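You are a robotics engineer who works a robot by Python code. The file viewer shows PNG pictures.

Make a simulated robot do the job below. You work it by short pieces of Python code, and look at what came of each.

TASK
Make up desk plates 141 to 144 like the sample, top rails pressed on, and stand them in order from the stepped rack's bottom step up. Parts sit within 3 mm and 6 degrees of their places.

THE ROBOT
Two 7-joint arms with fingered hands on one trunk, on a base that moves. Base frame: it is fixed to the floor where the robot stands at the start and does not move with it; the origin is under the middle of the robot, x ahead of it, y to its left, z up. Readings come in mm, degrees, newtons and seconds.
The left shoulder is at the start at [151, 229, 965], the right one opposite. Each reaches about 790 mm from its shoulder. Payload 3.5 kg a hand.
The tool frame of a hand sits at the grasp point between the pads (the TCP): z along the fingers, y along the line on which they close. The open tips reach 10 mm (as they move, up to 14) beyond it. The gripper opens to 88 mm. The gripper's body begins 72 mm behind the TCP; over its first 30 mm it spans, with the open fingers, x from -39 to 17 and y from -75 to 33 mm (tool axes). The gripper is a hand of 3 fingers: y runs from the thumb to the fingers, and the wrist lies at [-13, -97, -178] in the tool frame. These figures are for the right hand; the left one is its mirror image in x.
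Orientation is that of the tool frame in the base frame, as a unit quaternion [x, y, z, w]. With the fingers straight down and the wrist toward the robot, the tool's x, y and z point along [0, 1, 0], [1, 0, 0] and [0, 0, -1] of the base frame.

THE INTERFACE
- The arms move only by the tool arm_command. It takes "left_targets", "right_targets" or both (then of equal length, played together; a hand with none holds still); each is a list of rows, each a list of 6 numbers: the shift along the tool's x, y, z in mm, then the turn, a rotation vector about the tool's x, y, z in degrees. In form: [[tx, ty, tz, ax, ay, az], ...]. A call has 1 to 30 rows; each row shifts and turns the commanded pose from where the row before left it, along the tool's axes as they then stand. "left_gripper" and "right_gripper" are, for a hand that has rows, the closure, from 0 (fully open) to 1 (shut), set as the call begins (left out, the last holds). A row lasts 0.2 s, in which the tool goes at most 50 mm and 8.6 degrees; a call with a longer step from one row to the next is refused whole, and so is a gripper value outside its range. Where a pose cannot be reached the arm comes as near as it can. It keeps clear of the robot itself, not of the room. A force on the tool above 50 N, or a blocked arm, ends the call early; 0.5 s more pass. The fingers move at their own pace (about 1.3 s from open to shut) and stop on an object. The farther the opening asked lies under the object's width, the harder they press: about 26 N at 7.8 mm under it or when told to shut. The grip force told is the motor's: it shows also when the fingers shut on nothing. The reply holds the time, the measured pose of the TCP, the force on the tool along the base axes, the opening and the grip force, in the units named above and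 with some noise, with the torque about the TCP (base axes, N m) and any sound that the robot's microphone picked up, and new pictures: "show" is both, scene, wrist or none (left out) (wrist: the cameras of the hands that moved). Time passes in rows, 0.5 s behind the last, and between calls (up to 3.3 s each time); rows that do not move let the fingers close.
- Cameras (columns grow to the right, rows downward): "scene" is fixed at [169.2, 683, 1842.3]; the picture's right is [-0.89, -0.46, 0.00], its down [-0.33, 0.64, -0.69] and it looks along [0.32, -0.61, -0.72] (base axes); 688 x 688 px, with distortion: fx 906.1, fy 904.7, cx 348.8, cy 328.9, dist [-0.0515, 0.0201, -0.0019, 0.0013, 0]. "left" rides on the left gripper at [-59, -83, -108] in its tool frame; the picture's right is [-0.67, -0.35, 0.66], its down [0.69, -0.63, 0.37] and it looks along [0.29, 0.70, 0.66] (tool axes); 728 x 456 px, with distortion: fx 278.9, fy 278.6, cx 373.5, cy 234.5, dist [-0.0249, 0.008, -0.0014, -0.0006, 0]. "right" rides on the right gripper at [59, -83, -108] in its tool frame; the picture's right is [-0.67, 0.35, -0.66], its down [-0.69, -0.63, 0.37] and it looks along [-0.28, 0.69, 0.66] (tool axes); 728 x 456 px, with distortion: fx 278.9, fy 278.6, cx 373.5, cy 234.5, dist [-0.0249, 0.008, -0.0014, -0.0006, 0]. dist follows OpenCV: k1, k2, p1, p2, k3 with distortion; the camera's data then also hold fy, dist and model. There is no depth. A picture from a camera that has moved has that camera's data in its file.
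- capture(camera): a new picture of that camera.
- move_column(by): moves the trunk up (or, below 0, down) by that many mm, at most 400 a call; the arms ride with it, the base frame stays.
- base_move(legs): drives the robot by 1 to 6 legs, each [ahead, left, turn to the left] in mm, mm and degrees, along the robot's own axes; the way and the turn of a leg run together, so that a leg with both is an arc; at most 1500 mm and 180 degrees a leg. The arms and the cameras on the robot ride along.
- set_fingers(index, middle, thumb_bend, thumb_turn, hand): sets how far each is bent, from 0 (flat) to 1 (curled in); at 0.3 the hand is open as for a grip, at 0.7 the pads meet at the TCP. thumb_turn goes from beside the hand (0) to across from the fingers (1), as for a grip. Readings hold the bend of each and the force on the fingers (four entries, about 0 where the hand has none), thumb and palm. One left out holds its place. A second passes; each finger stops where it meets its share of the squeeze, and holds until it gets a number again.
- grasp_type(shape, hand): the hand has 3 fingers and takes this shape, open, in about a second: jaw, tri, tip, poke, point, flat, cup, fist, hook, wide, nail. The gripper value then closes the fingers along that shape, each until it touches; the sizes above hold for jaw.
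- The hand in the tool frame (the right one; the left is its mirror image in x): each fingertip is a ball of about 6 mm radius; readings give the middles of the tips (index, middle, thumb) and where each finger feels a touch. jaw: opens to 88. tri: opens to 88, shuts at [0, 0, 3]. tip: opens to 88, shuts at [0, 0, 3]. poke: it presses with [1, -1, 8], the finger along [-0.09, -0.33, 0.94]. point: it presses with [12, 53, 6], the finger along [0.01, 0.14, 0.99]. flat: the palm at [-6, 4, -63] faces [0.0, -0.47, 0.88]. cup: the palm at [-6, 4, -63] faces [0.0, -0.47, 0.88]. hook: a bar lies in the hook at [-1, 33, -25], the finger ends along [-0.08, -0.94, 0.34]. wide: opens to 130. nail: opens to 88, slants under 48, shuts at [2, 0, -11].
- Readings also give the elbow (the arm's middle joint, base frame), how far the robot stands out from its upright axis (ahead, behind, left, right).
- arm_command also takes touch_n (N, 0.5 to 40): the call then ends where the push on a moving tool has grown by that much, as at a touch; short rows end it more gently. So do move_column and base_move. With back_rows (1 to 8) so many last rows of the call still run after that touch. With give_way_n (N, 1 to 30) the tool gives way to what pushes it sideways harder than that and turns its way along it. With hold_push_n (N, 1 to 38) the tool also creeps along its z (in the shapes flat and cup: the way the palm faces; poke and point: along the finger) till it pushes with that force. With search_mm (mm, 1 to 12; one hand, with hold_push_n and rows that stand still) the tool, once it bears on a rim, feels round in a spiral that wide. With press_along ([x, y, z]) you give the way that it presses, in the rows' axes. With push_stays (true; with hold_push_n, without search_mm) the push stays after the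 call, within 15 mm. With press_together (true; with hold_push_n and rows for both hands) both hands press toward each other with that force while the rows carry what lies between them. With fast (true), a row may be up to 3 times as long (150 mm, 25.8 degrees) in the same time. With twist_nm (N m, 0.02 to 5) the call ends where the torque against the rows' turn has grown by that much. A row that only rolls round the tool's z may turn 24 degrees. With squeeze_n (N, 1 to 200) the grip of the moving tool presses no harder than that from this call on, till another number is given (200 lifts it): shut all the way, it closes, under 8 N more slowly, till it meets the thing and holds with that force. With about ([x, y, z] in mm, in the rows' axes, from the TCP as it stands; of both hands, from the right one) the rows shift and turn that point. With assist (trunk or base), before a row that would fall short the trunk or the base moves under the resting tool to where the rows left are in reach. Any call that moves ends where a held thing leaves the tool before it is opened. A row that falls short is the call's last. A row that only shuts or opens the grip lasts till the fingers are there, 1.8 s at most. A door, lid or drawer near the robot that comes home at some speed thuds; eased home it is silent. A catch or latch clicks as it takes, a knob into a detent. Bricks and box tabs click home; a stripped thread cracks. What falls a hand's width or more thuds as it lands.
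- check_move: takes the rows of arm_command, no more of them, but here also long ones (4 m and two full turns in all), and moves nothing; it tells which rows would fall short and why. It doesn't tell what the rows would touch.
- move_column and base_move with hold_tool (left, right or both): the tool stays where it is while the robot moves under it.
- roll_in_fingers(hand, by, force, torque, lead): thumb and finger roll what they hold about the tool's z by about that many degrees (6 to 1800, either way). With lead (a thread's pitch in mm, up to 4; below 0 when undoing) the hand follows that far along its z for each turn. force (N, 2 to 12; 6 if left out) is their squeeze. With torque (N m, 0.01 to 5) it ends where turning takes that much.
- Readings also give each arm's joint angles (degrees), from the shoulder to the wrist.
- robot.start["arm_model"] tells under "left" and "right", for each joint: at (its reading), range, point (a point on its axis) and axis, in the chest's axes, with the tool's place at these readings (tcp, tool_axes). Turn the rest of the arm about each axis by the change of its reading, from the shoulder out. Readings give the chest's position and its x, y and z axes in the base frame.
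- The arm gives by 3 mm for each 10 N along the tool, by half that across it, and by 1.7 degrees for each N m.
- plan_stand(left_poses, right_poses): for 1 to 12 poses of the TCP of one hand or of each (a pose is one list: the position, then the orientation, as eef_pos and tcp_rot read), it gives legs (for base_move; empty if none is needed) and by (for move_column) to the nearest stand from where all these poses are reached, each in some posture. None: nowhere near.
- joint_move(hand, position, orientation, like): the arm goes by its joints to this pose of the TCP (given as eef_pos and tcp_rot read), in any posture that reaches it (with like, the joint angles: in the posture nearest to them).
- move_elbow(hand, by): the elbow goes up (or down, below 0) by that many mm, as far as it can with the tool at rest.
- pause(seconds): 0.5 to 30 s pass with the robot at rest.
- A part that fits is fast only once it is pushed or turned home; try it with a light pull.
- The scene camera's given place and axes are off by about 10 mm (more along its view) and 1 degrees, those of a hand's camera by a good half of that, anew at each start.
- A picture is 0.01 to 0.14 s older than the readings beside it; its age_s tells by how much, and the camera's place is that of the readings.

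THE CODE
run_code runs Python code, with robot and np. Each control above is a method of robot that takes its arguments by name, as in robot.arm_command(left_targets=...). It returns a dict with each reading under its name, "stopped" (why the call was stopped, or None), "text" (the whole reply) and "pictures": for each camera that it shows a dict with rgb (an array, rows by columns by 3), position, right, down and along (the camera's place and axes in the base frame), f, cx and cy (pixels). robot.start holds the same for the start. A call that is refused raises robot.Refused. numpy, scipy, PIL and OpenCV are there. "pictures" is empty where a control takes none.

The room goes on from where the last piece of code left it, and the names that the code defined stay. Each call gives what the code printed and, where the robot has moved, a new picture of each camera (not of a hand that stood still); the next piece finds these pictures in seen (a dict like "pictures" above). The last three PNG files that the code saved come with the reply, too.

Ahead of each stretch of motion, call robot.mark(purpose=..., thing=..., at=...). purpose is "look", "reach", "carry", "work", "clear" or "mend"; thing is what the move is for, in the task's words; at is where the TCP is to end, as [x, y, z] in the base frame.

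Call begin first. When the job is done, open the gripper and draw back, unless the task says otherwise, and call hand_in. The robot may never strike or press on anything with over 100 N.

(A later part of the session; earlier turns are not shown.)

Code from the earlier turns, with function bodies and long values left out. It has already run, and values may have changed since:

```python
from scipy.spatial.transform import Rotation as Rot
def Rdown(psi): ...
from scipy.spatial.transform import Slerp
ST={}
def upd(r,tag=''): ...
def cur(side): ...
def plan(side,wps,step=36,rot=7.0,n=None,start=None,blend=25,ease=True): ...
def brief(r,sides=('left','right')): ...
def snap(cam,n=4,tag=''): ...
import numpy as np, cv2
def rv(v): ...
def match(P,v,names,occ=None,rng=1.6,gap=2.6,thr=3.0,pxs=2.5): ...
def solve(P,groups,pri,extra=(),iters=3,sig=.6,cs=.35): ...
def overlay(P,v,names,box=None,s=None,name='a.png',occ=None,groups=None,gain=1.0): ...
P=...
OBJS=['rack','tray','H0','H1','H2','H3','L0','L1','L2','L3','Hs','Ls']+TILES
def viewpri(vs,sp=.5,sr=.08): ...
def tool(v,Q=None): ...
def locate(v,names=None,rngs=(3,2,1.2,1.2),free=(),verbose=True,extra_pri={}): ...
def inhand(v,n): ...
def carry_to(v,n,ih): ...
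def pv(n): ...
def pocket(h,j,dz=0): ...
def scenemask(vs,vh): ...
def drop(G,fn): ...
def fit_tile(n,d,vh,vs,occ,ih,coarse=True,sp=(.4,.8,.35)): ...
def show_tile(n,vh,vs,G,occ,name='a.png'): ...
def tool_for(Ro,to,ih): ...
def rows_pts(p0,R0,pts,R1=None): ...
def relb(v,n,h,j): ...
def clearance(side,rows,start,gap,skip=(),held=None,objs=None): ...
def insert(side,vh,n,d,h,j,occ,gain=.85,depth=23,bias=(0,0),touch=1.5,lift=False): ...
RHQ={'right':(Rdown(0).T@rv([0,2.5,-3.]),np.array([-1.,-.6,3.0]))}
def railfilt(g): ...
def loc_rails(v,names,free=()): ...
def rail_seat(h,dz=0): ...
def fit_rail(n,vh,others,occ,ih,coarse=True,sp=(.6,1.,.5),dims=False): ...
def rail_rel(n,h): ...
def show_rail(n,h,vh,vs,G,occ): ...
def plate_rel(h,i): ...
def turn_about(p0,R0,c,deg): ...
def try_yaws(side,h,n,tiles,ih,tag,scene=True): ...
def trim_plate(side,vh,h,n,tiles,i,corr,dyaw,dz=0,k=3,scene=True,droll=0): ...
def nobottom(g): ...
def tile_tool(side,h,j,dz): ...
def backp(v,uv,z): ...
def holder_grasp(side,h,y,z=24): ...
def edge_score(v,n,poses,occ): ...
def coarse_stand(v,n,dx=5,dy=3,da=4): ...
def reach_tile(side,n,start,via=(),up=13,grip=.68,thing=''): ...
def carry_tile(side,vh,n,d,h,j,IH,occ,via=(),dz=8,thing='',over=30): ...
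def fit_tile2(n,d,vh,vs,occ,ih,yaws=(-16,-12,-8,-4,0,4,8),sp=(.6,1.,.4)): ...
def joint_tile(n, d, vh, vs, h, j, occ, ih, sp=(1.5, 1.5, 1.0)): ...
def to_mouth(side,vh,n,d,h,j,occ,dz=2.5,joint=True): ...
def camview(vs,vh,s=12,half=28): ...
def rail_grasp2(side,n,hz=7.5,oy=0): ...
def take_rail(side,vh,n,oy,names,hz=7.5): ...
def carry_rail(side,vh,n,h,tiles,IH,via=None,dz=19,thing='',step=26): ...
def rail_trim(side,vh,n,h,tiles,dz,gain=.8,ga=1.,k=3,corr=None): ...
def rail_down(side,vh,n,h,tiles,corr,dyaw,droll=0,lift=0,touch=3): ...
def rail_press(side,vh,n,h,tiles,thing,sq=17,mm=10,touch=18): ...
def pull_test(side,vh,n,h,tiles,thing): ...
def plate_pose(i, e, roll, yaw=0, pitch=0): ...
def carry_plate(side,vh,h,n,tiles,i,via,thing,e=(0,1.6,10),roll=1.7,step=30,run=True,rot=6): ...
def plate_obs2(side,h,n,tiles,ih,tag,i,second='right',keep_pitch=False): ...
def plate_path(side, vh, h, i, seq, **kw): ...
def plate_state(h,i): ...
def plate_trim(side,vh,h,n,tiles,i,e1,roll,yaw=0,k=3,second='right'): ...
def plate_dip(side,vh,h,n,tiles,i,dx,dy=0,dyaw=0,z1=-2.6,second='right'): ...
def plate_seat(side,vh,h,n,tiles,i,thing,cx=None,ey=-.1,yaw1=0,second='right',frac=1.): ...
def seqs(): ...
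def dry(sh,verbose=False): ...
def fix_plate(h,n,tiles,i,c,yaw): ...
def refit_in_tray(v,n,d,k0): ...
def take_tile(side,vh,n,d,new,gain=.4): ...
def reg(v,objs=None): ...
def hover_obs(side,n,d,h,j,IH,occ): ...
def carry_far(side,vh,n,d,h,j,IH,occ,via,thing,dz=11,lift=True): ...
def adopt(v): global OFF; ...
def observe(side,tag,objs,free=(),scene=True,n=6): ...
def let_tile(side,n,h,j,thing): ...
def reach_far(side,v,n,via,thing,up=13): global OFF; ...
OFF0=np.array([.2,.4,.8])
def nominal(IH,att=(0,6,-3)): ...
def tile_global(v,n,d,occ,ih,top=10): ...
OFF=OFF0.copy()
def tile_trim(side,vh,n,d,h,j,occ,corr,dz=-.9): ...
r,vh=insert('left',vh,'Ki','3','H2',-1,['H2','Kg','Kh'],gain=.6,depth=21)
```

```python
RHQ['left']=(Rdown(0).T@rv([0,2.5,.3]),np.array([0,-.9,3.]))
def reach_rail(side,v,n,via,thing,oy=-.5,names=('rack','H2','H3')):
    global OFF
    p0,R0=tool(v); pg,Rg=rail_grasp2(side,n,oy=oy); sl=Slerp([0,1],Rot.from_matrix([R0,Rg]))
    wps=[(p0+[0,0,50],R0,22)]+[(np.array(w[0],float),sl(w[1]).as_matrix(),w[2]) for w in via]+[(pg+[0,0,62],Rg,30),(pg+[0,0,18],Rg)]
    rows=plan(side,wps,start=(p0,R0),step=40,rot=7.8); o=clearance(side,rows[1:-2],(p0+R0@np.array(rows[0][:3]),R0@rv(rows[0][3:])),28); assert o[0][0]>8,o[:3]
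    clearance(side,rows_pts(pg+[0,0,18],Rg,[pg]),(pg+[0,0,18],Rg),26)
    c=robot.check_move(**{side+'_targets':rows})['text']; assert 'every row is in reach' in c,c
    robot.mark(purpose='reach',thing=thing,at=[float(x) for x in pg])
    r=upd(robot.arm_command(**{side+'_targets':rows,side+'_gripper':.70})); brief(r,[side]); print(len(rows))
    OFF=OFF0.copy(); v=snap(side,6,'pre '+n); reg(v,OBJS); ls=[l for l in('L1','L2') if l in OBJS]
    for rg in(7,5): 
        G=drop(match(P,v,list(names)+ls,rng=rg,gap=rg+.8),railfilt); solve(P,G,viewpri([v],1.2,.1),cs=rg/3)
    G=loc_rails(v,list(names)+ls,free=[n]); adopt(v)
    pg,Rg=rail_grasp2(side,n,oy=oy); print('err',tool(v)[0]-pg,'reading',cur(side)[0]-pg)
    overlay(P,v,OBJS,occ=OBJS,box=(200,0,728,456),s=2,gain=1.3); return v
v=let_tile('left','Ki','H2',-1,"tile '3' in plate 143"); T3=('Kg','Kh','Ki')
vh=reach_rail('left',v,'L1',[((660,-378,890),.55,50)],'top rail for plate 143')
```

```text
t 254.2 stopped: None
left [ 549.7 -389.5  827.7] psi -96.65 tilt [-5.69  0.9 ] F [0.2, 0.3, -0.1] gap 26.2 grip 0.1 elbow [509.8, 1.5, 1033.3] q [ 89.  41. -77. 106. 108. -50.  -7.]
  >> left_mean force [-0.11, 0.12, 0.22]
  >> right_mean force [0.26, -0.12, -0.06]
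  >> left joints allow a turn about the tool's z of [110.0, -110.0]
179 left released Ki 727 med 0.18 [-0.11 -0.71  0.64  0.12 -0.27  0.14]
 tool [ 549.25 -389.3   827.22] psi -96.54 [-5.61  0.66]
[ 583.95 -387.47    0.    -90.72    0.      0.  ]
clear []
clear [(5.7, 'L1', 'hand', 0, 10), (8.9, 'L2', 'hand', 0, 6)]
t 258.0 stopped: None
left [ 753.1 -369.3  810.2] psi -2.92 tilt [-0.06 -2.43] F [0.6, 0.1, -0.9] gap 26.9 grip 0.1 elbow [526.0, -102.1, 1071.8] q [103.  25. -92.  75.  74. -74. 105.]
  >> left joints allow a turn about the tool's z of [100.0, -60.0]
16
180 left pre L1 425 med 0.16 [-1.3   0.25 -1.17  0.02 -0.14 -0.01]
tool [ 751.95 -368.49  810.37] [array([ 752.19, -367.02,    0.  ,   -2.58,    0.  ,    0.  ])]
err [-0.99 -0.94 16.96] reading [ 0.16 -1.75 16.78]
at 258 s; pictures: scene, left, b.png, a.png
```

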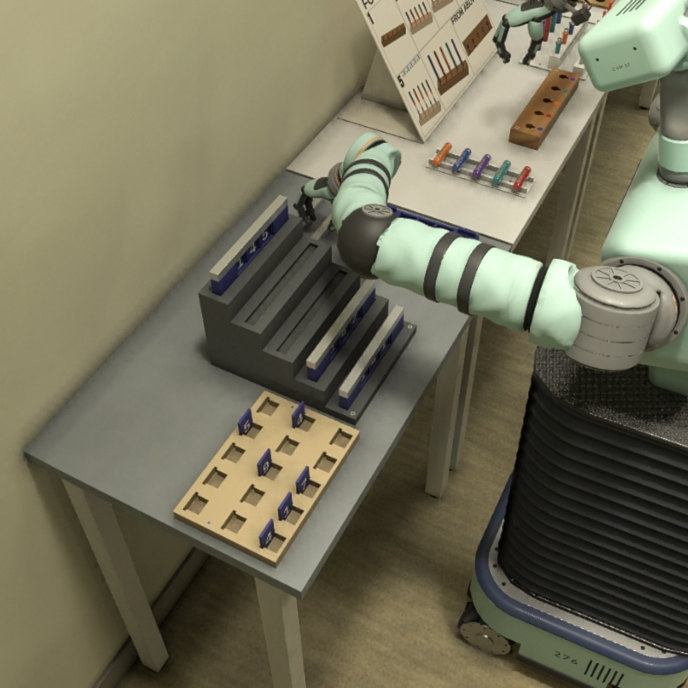

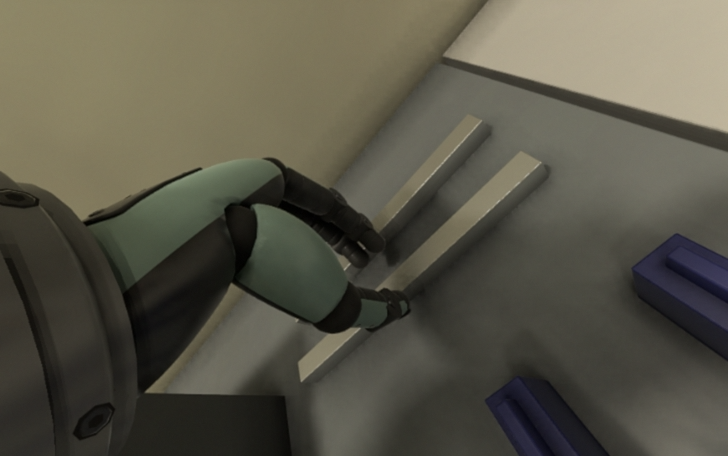

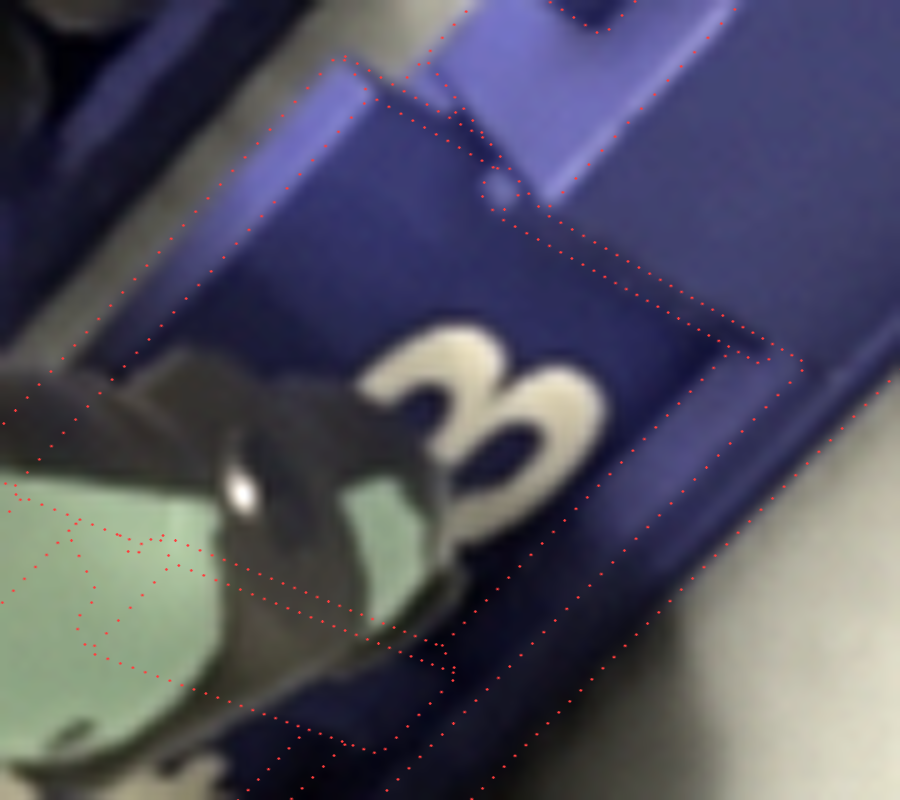

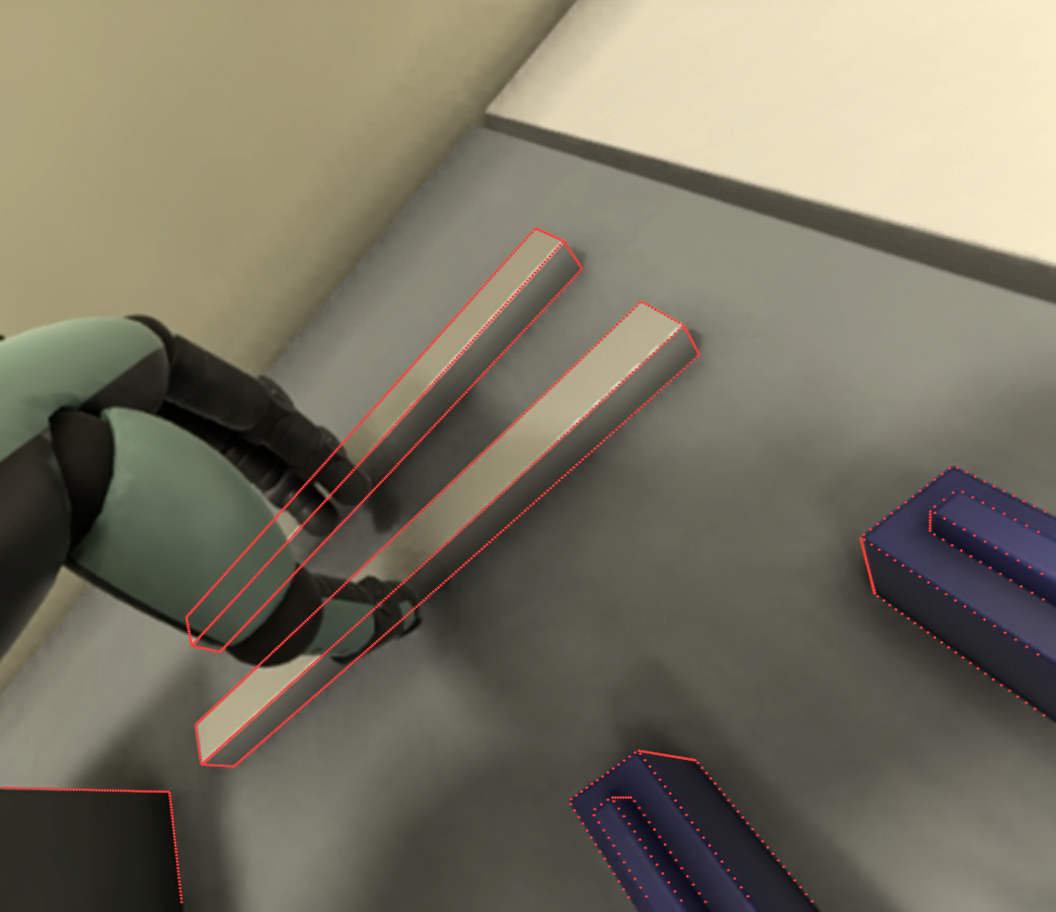

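```python
vh,IH=take_rail('left',vh,'L1',-.5,['rack','H2','H3','L2'])
a=Rot.from_matrix(Rdown(0)@IH[0]).as_rotvec(degrees=True); assert abs(a[2])<4 and 7<ST['left_finger_gap']<13
def rail_via(vh,h,IH,mid):
    p0,R0=tool(vh); pk,Rh=rail_seat(h,19); pt,Rt=tool_for(Rh,pk,IH); sl=Slerp([0,1],Rot.from_matrix([R0,Rt]))
    return [(p0+[0,0,72],R0,28),(np.array(mid,float),sl(.55).as_matrix(),50)]
def rail_observe(side,n,h,occ,ih,tag,others=('scene',),coarse=False,free=True):
    v=snap(side,8,tag); reg(v,OBJS); carry_to(v,n,ih); v['objs'].append(n)
    G=locate(v,names=OBJS,free=[h] if free else [],rngs=(5,3,2,1.2,1.2)); adopt(v); print(h,pv(h)); ws=[]
    if 'scene' in others:
        vs=snap('scene',8,tag); reg(vs,[]); vs['mask']=scenemask(vs,v); ws.append(vs)
    G=fit_rail(n,v,ws,occ,ih,coarse=coarse,sp=(.6,1,.6)); rail_rel(n,h); show_rail(n,h,v,ws[0] if ws else None,G,occ); return v,(ws[0] if ws else None)
OFF=OFF0.copy()
vh,vs=carry_rail('left',vh,'L1','H2',T3,IH,via=rail_via(vh,'H2',IH,(665,-378,885)),thing='top rail onto plate 143',step=32)
```

```text
t 259.8 stopped: None
left [ 752.5 -367.4  795.6] psi -3.00 tilt [ 0.02 -2.35] F [0.5, -0.5, 0.2] gap 26.9 grip 0.1 elbow [526.0, -101.2, 1057.2] q [101.  24. -92.  74.  72. -72. 105.]
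  >> left joints allow a turn about the tool's z of [90.0, -60.0]
t 261.3 stopped: None
left [ 752.5 -367.5  795.4] psi -3.00 tilt [ 0.02 -2.35] F [0.3, -1.1, 0.0] gap 9.5 grip 11.8 elbow [526.0, -101.2, 1057.2] q [101.  24. -92.  74.  72. -72. 105.]
  >> left_mean force [0.07, -0.12, 0.11]
  >> left_touch [[-5.5, 5.2, 3.8], [8.1, 4.5, 3.1], [-0.9, -9.1, 1.5]]
  >> right_mean force [0.19, 0.05, -0.05]
  >> left joints allow a turn about the tool's z of [90.0, -60.0]
[[-4.9, 9.3, 2.7], [9.5, 9.0, 3.7], [-0.1, -13.1, 2.3]] [7.1, 3.9, 0.0, 0.0, 11.0, 0.0]
181 left grip L1 309 med 0.28 [-0.05 -0.81 -0.65 -0.15 -0.3   0.09]
tool [ 752.07 -367.61  794.02] []
coarse L1 [ 750.59 -367.02    0.     -1.58    0.      0.  ] 0.7304930363881239
181 left grip L1 562 med 0.14 [-0.04 -0.97 -0.53 -0.08 -0.27  0.09]
tool [ 752.04 -367.64  794.15] [array([ 750.72, -366.99,    0.  ,   -1.68,    0.  ,    0.  ])]
inhand [ 0.57 -1.85 11.2 ] [-0.05  2.56  1.26]
clear [(10.1, 'Kg', 'held', 16, 72), (10.2, 'Kh', 'held', 16, 22), (10.3, 'Ki', 'held', 16, 10), (11.7, 'H2', 'held', 16, 44), (13.5, 'Kh', 'hand', 16, 10)]
t 265.6 stopped: None
left [ 583.6 -388.6  846. ] psi -91.83 tilt [-2.86  0.16] F [-0.7, 0.7, -1.5] gap 8.9 grip 12.1 elbow [514.0, -8.7, 1049.8] q [ 93.  40. -76. 100. 110. -54.  -3.]
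  >> left_touch [[-4.9, 5.4, 3.1], [9.8, 4.8, 3.5], [0.6, -9.1, 2.1]]
  >> left joints allow a turn about the tool's z of [90.0, -130.0]
[7.1, 3.8, 0.0, 0.0, 11.0, 0.0] 19
182 left rail hover 576 med 0.18 [-0.37 -0.37 -0.69  0.12 -0.17  0.06]
 tool [ 583.41 -388.93  846.35] psi -91.79 [-2.72  0.01]
H2 [ 584.08 -387.56    0.    -90.76    0.      0.  ]
coarse (np.float64(2.1119412130069195), np.float64(-0.5), np.float64(-1.5), -0.6)
L1 [ 583.85 -387.44   52.    -91.27   -2.06   -0.14] sd [0.1  0.14 0.13 0.11 0.13 1.13] [('left', 225, 0.09), ('scene', 21, 0.15)] pin [ 0.1  -0.2   0.19] inhand [ 0.38 -2.05 11.39] [-2.12  2.57  0.56]
 REL c [-0.12 -0.23 18.97] left tongue [ 0.55 -0.28 16.27] right [-0.79 -0.18 21.66] ang [-2.06 -0.13 -0.51]
at 266 s; pictures: scene, left, a.png, b.png
```

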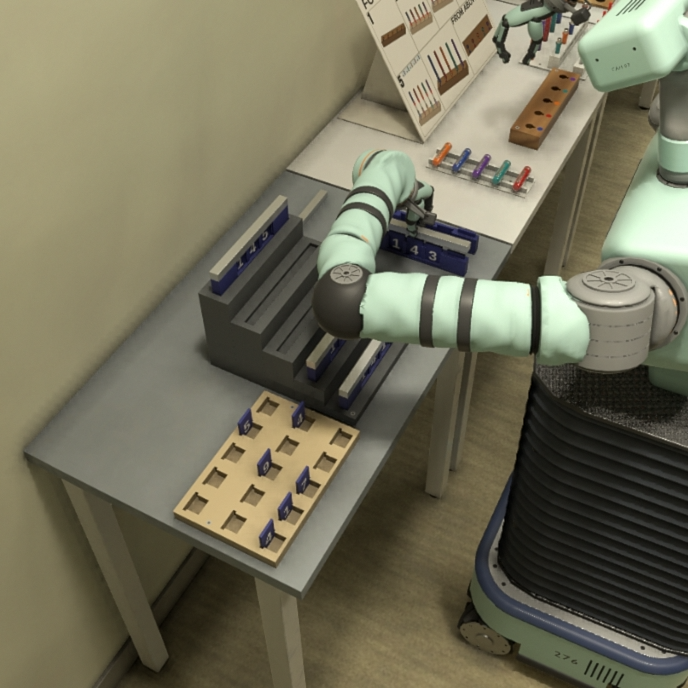

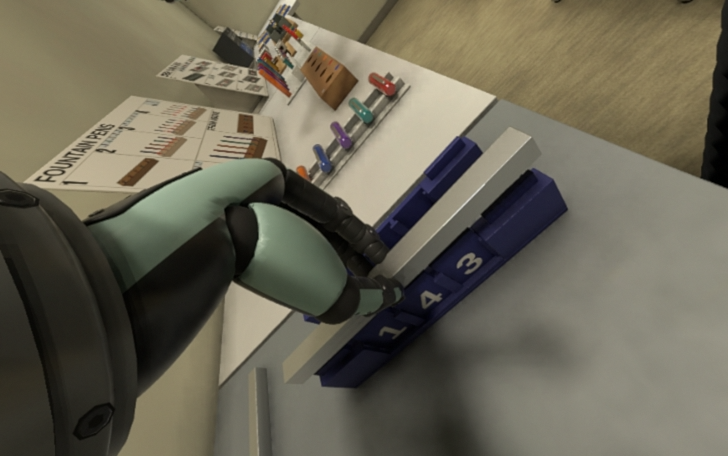

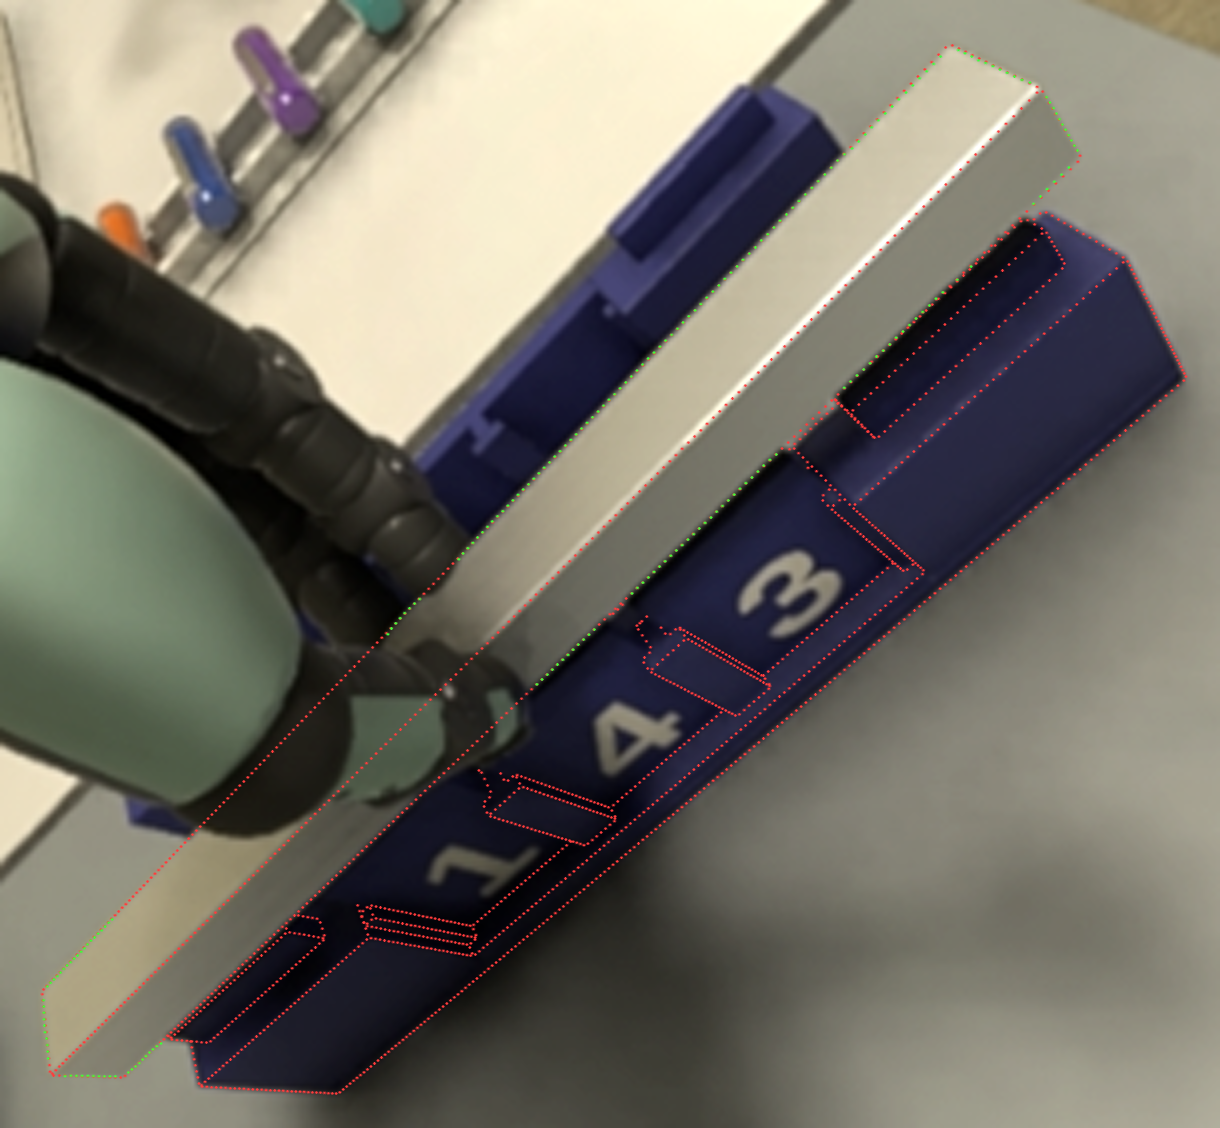

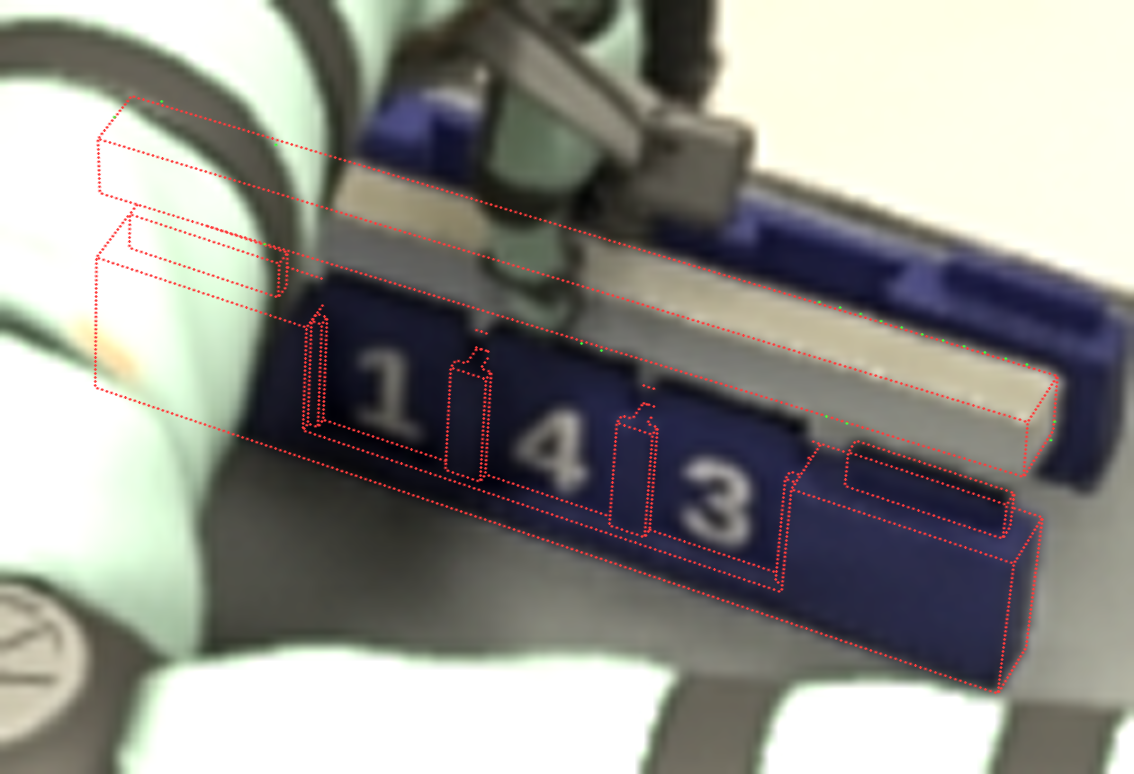

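```python
import inspect
vh,vs=rail_trim('left',vh,'L1','H2',T3,12.7,gain=.7)
```

```text
REL c [-0.12 -0.23 18.97] left tongue [ 0.55 -0.28 16.27] right [-0.79 -0.18 21.66] ang [-2.06 -0.13 -0.51]
t 266.6 stopped: None
left [ 584.4 -388.9  841.5] psi -91.41 tilt [-2.77 -1.34] F [-0.2, 0.5, -1.5] gap 8.9 grip 12.3 elbow [518.9, -7.6, 1046.8] q [ 92.  40. -76. 101. 107. -53.  -1.]
  >> left_touch [[-4.9, 4.7, 2.8], [9.9, 5.5, 3.7], [0.8, -9.0, 1.6]]
  >> left joints allow a turn about the tool's z of [100.0, -120.0]
184 left rail mouth 512 med 0.16 [-0.11  0.59 -0.24  0.11 -0.11  0.05]
 tool [ 584.42 -388.54  840.32] psi -91.34 [-2.72 -1.44]
H2 [ 584.09 -387.4     0.    -90.76    0.      0.  ]
L1 [ 585.08 -387.1    45.88  -90.64   -0.53   -0.05] sd [0.1  0.13 0.13 0.1  0.12 1.14] [('left', 268, 0.09), ('scene', 35, 0.17)] pin [-0.07  0.07  0.11] inhand [ 0.33 -1.99 11.49] [-2.01  2.64  0.68]
 REL c [-0.31  0.98 12.85] left tongue [-0.46  0.98 12.16] right [-0.15  0.98 13.54] ang [-0.53 -0.05  0.12]
at 267 s; pictures: scene, left, a.png, b.png
```

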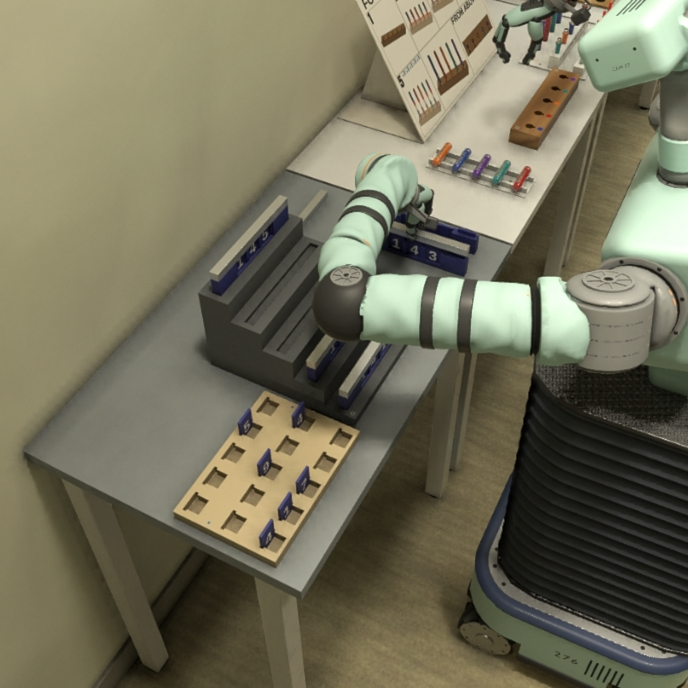

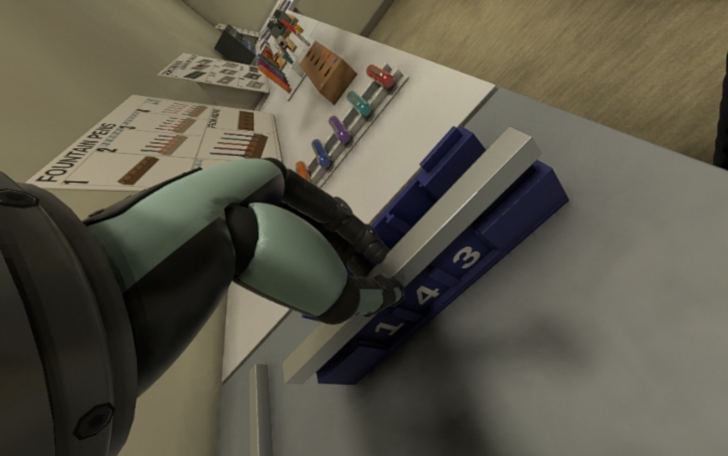

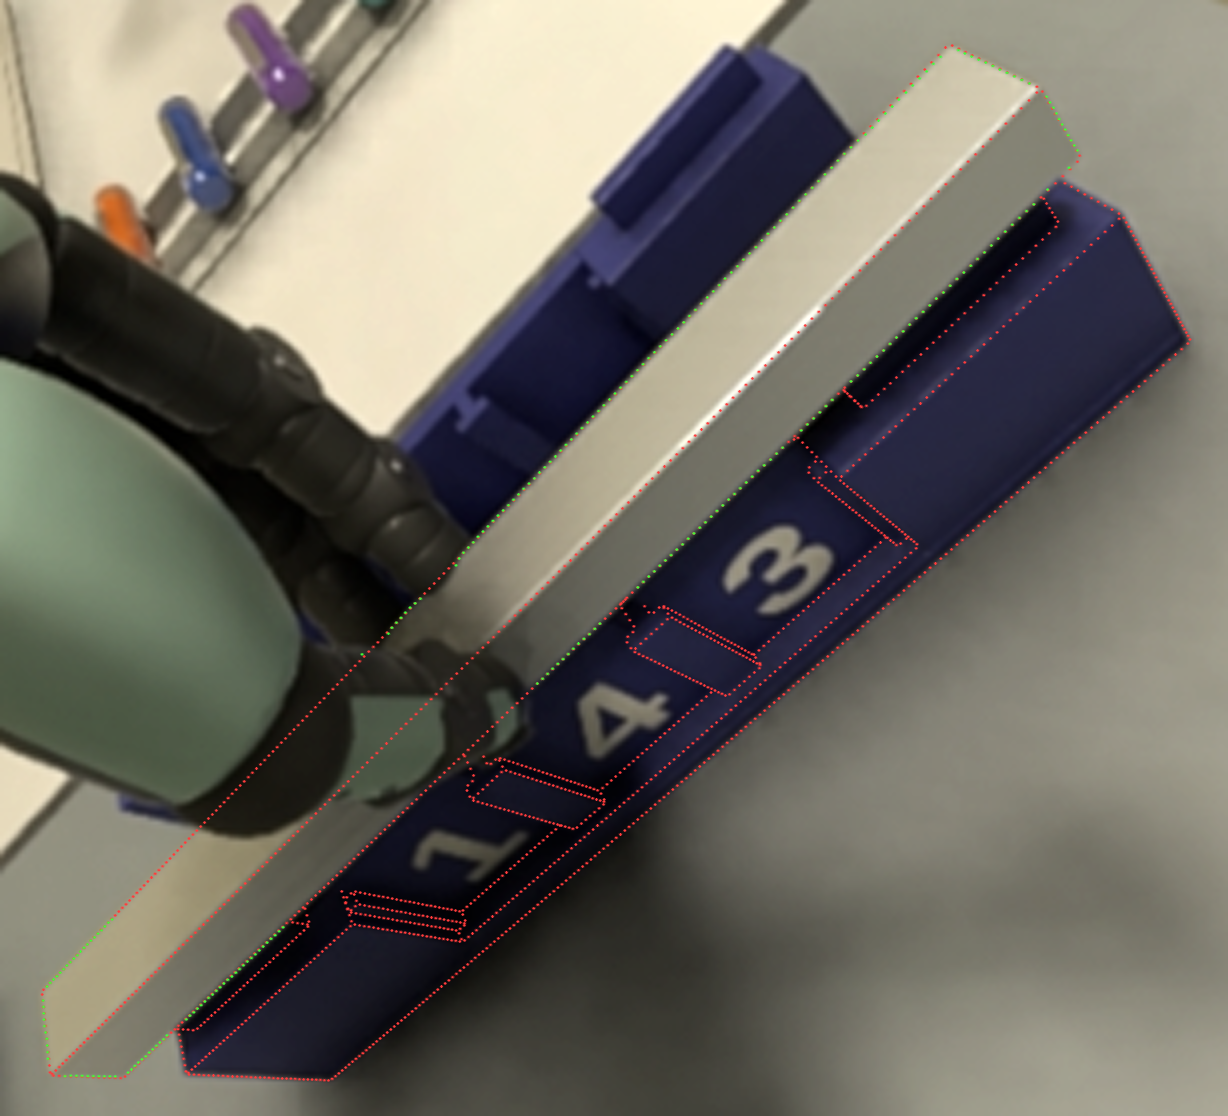

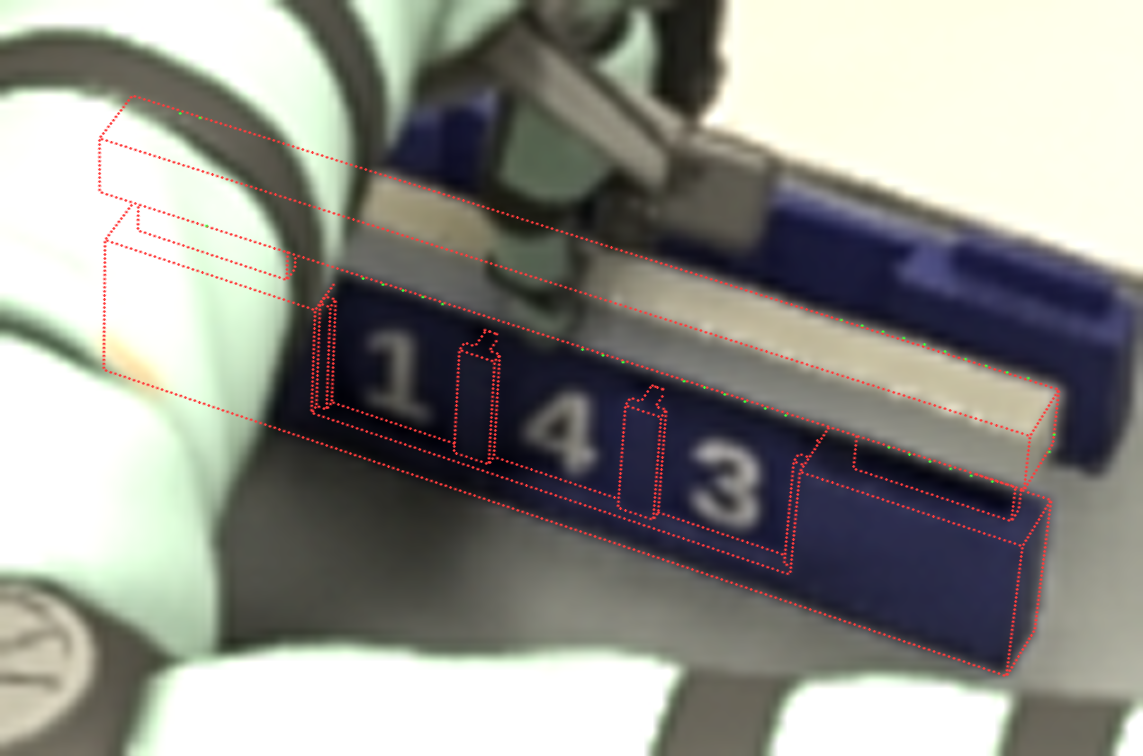

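```python
vh,vs=rail_down('left',vh,'L1','H2',T3,(0.15,-0.5),0,droll=0.3)
```

```text
REL c [-0.31  0.98 12.85] left tongue [-0.46  0.98 12.16] right [-0.15  0.98 13.54] ang [-0.53 -0.05  0.12]
t 270.5 stopped: stopped in row 15 (left hand): the force on the tool changed by as much as was asked; the commanded pose now lies on the row's line, as far along as the tool got
left [ 582.7 -387.3  829.5] psi -91.43 tilt [-3.01 -1.91] F [-0.5, 0.8, 0.6] gap 8.6 grip 12.1 elbow [513.4, -7.6, 1037.4] q [ 91.  40. -77. 101. 104. -52.  -1.]
  >> left_touch [[-5.0, 4.8, 2.6], [8.3, 5.3, 3.4], [0.2, -9.0, 1.7]]
  >> left joints allow a turn about the tool's z of [120.0, -110.0]
  >> stopped in row 15 (left hand) the force on the tool changed by as much as was asked; the commanded pose now lies on the row's line, as far along as the tool got
186 left rail down 465 med 0.12 [ 0.74 -0.5   0.46  0.07 -0.08  0.06]
 tool [ 583.66 -388.95  829.33] psi -91.40 [-2.96 -2.  ]
H2 [ 584.04 -387.53    0.    -90.79    0.      0.  ]
coarse (np.float64(2.1578458200406105), np.float64(0.0), np.float64(0.0), 0)
L1 [ 584.48 -387.62   34.98  -90.78   -0.      0.24] sd [0.1  0.14 0.13 0.1  0.12 1.22] [('left', 254, 0.07), ('scene', 22, 0.22)] pin [ 0.06  0.13 -0.08] inhand [ 0.38 -1.94 11.41] [-2.05  3.16  0.56]
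 REL c [0.08 0.44 1.95] left tongue [0.07 0.44 1.95] right [0.09 0.44 1.95] ang [-0.    0.24  0.01]
at 270 s; pictures: scene, left, a.png, b.png
```

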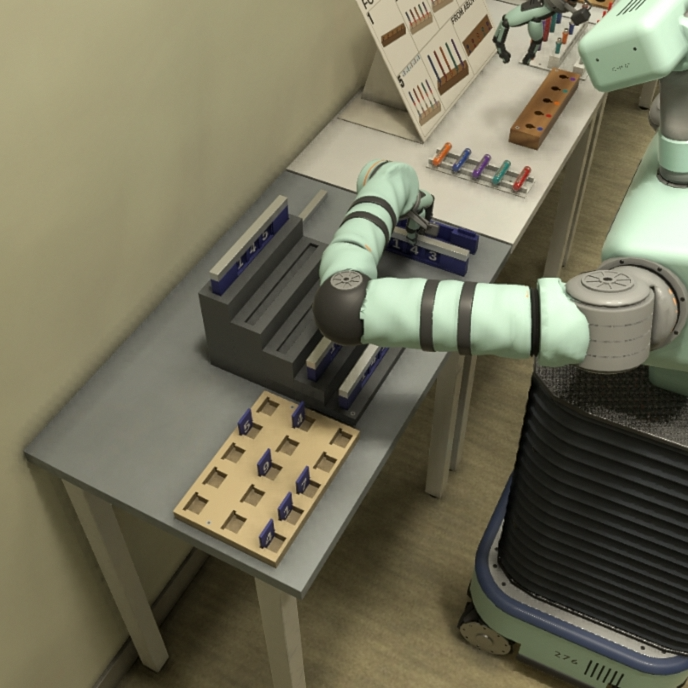

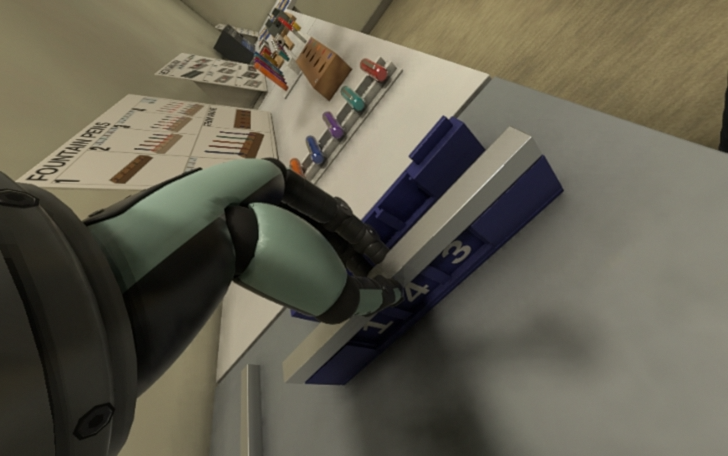

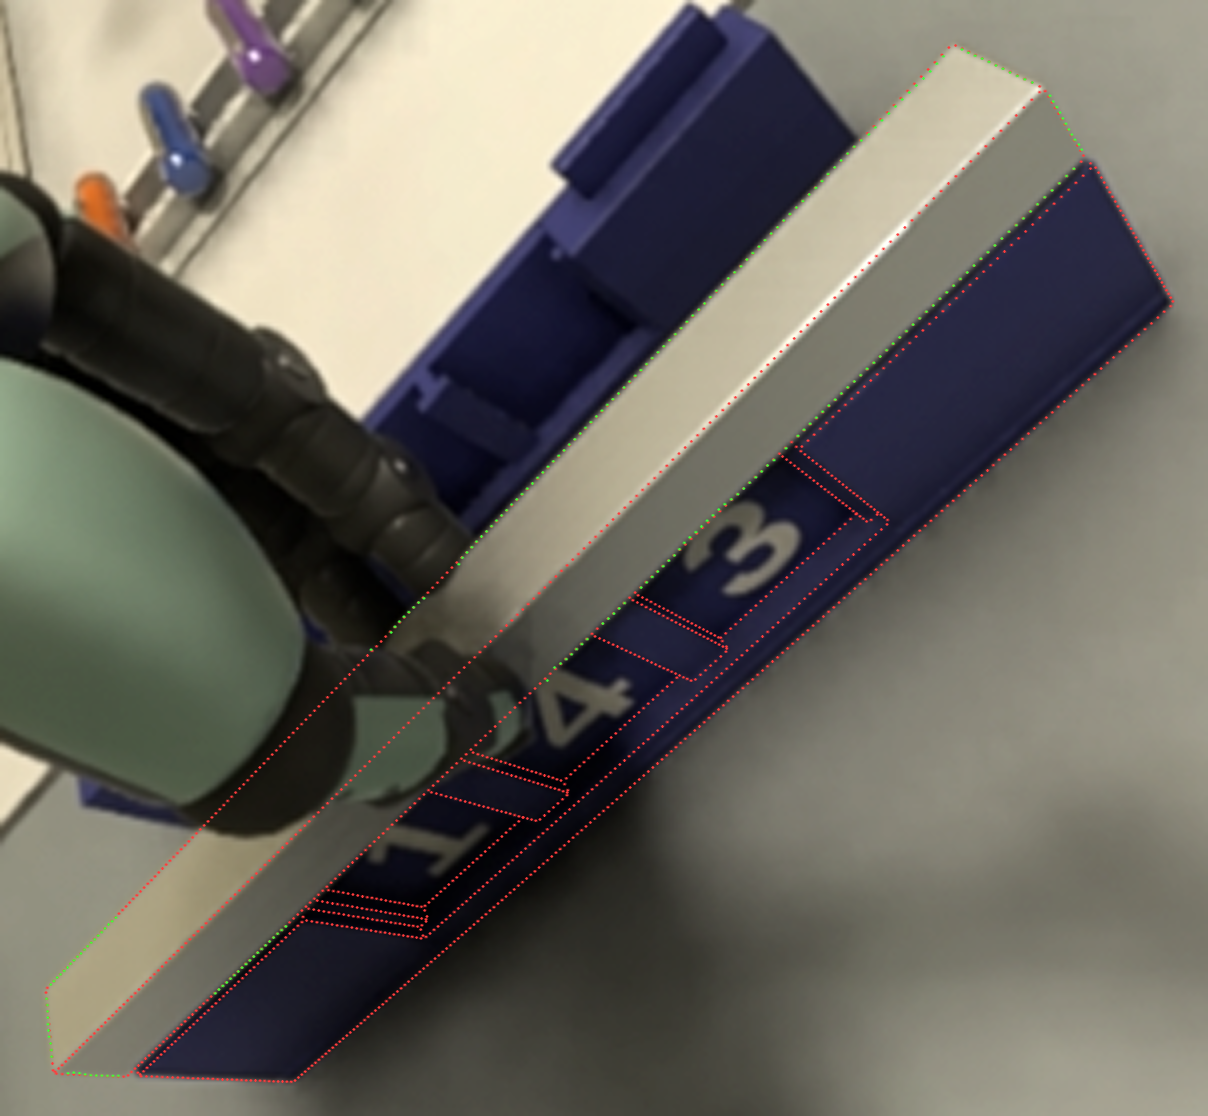

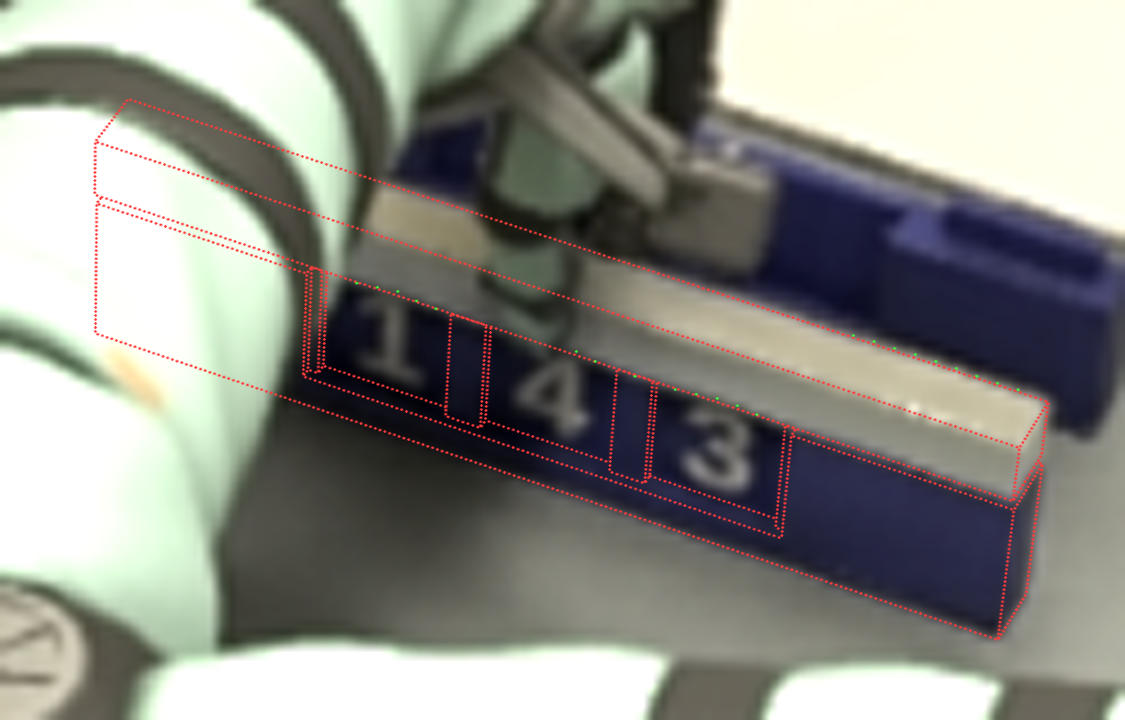

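```python
vh,vs=rail_press('left',vh,'L1','H2',T3,'top rail of plate 143')
```

```text
t 272.7 stopped: None
left [ 584.7 -391.   826.1] psi -91.55 tilt [-3.12 -2.02] F [-0.3, 2.0, 14.0] gap 8.0 grip 17.1 elbow [513.3, -7.7, 1034.1] q [ 90.  39. -77. 100. 104. -51.  -2.]
  >> left_touch [[-4.5, 5.5, 2.5], [8.9, 5.2, 3.4], [0.2, -9.2, 1.4]]
  >> left joints allow a turn about the tool's z of [240.0, -110.0]
  >> heard snap
[10.2, 7.1, 0.0, 0.1, 18.9, 0.0]
['clock: 272.7', "left joints allow a turn about the tool's z of: [240.0, -110.0]", 'heard: snap']
188 left rail pressed 470 med 0.19 [-1.37  1.22 -0.39 -0.18 -0.06  0.01]
 tool [ 583.73 -389.35  826.21] psi -91.57 [-3.34 -2.09]
H2 [ 584.27 -388.3     0.    -90.69    0.      0.  ]
coarse (np.float64(2.072974022802924), np.float64(-0.5), np.float64(-1.5), 1.2)
L1 [ 584.44 -388.91   33.09  -91.66   -1.04    0.45] sd [0.14 0.36 0.34 0.55 0.53 1.65] [('left', 164, 0.1), ('scene', 18, 0.3)] pin [ 0.09  0.97 -1.19] inhand [ 0.31 -1.05 10.21] [-3.22  3.73 -0.13]
 REL c [0.61 0.18 0.06] left tongue [ 1.87  0.16 -1.3 ] right [-0.64  0.2   1.42] ang [-1.04  0.46 -0.96]
at 273 s; pictures: scene, left, a.png, b.png
```

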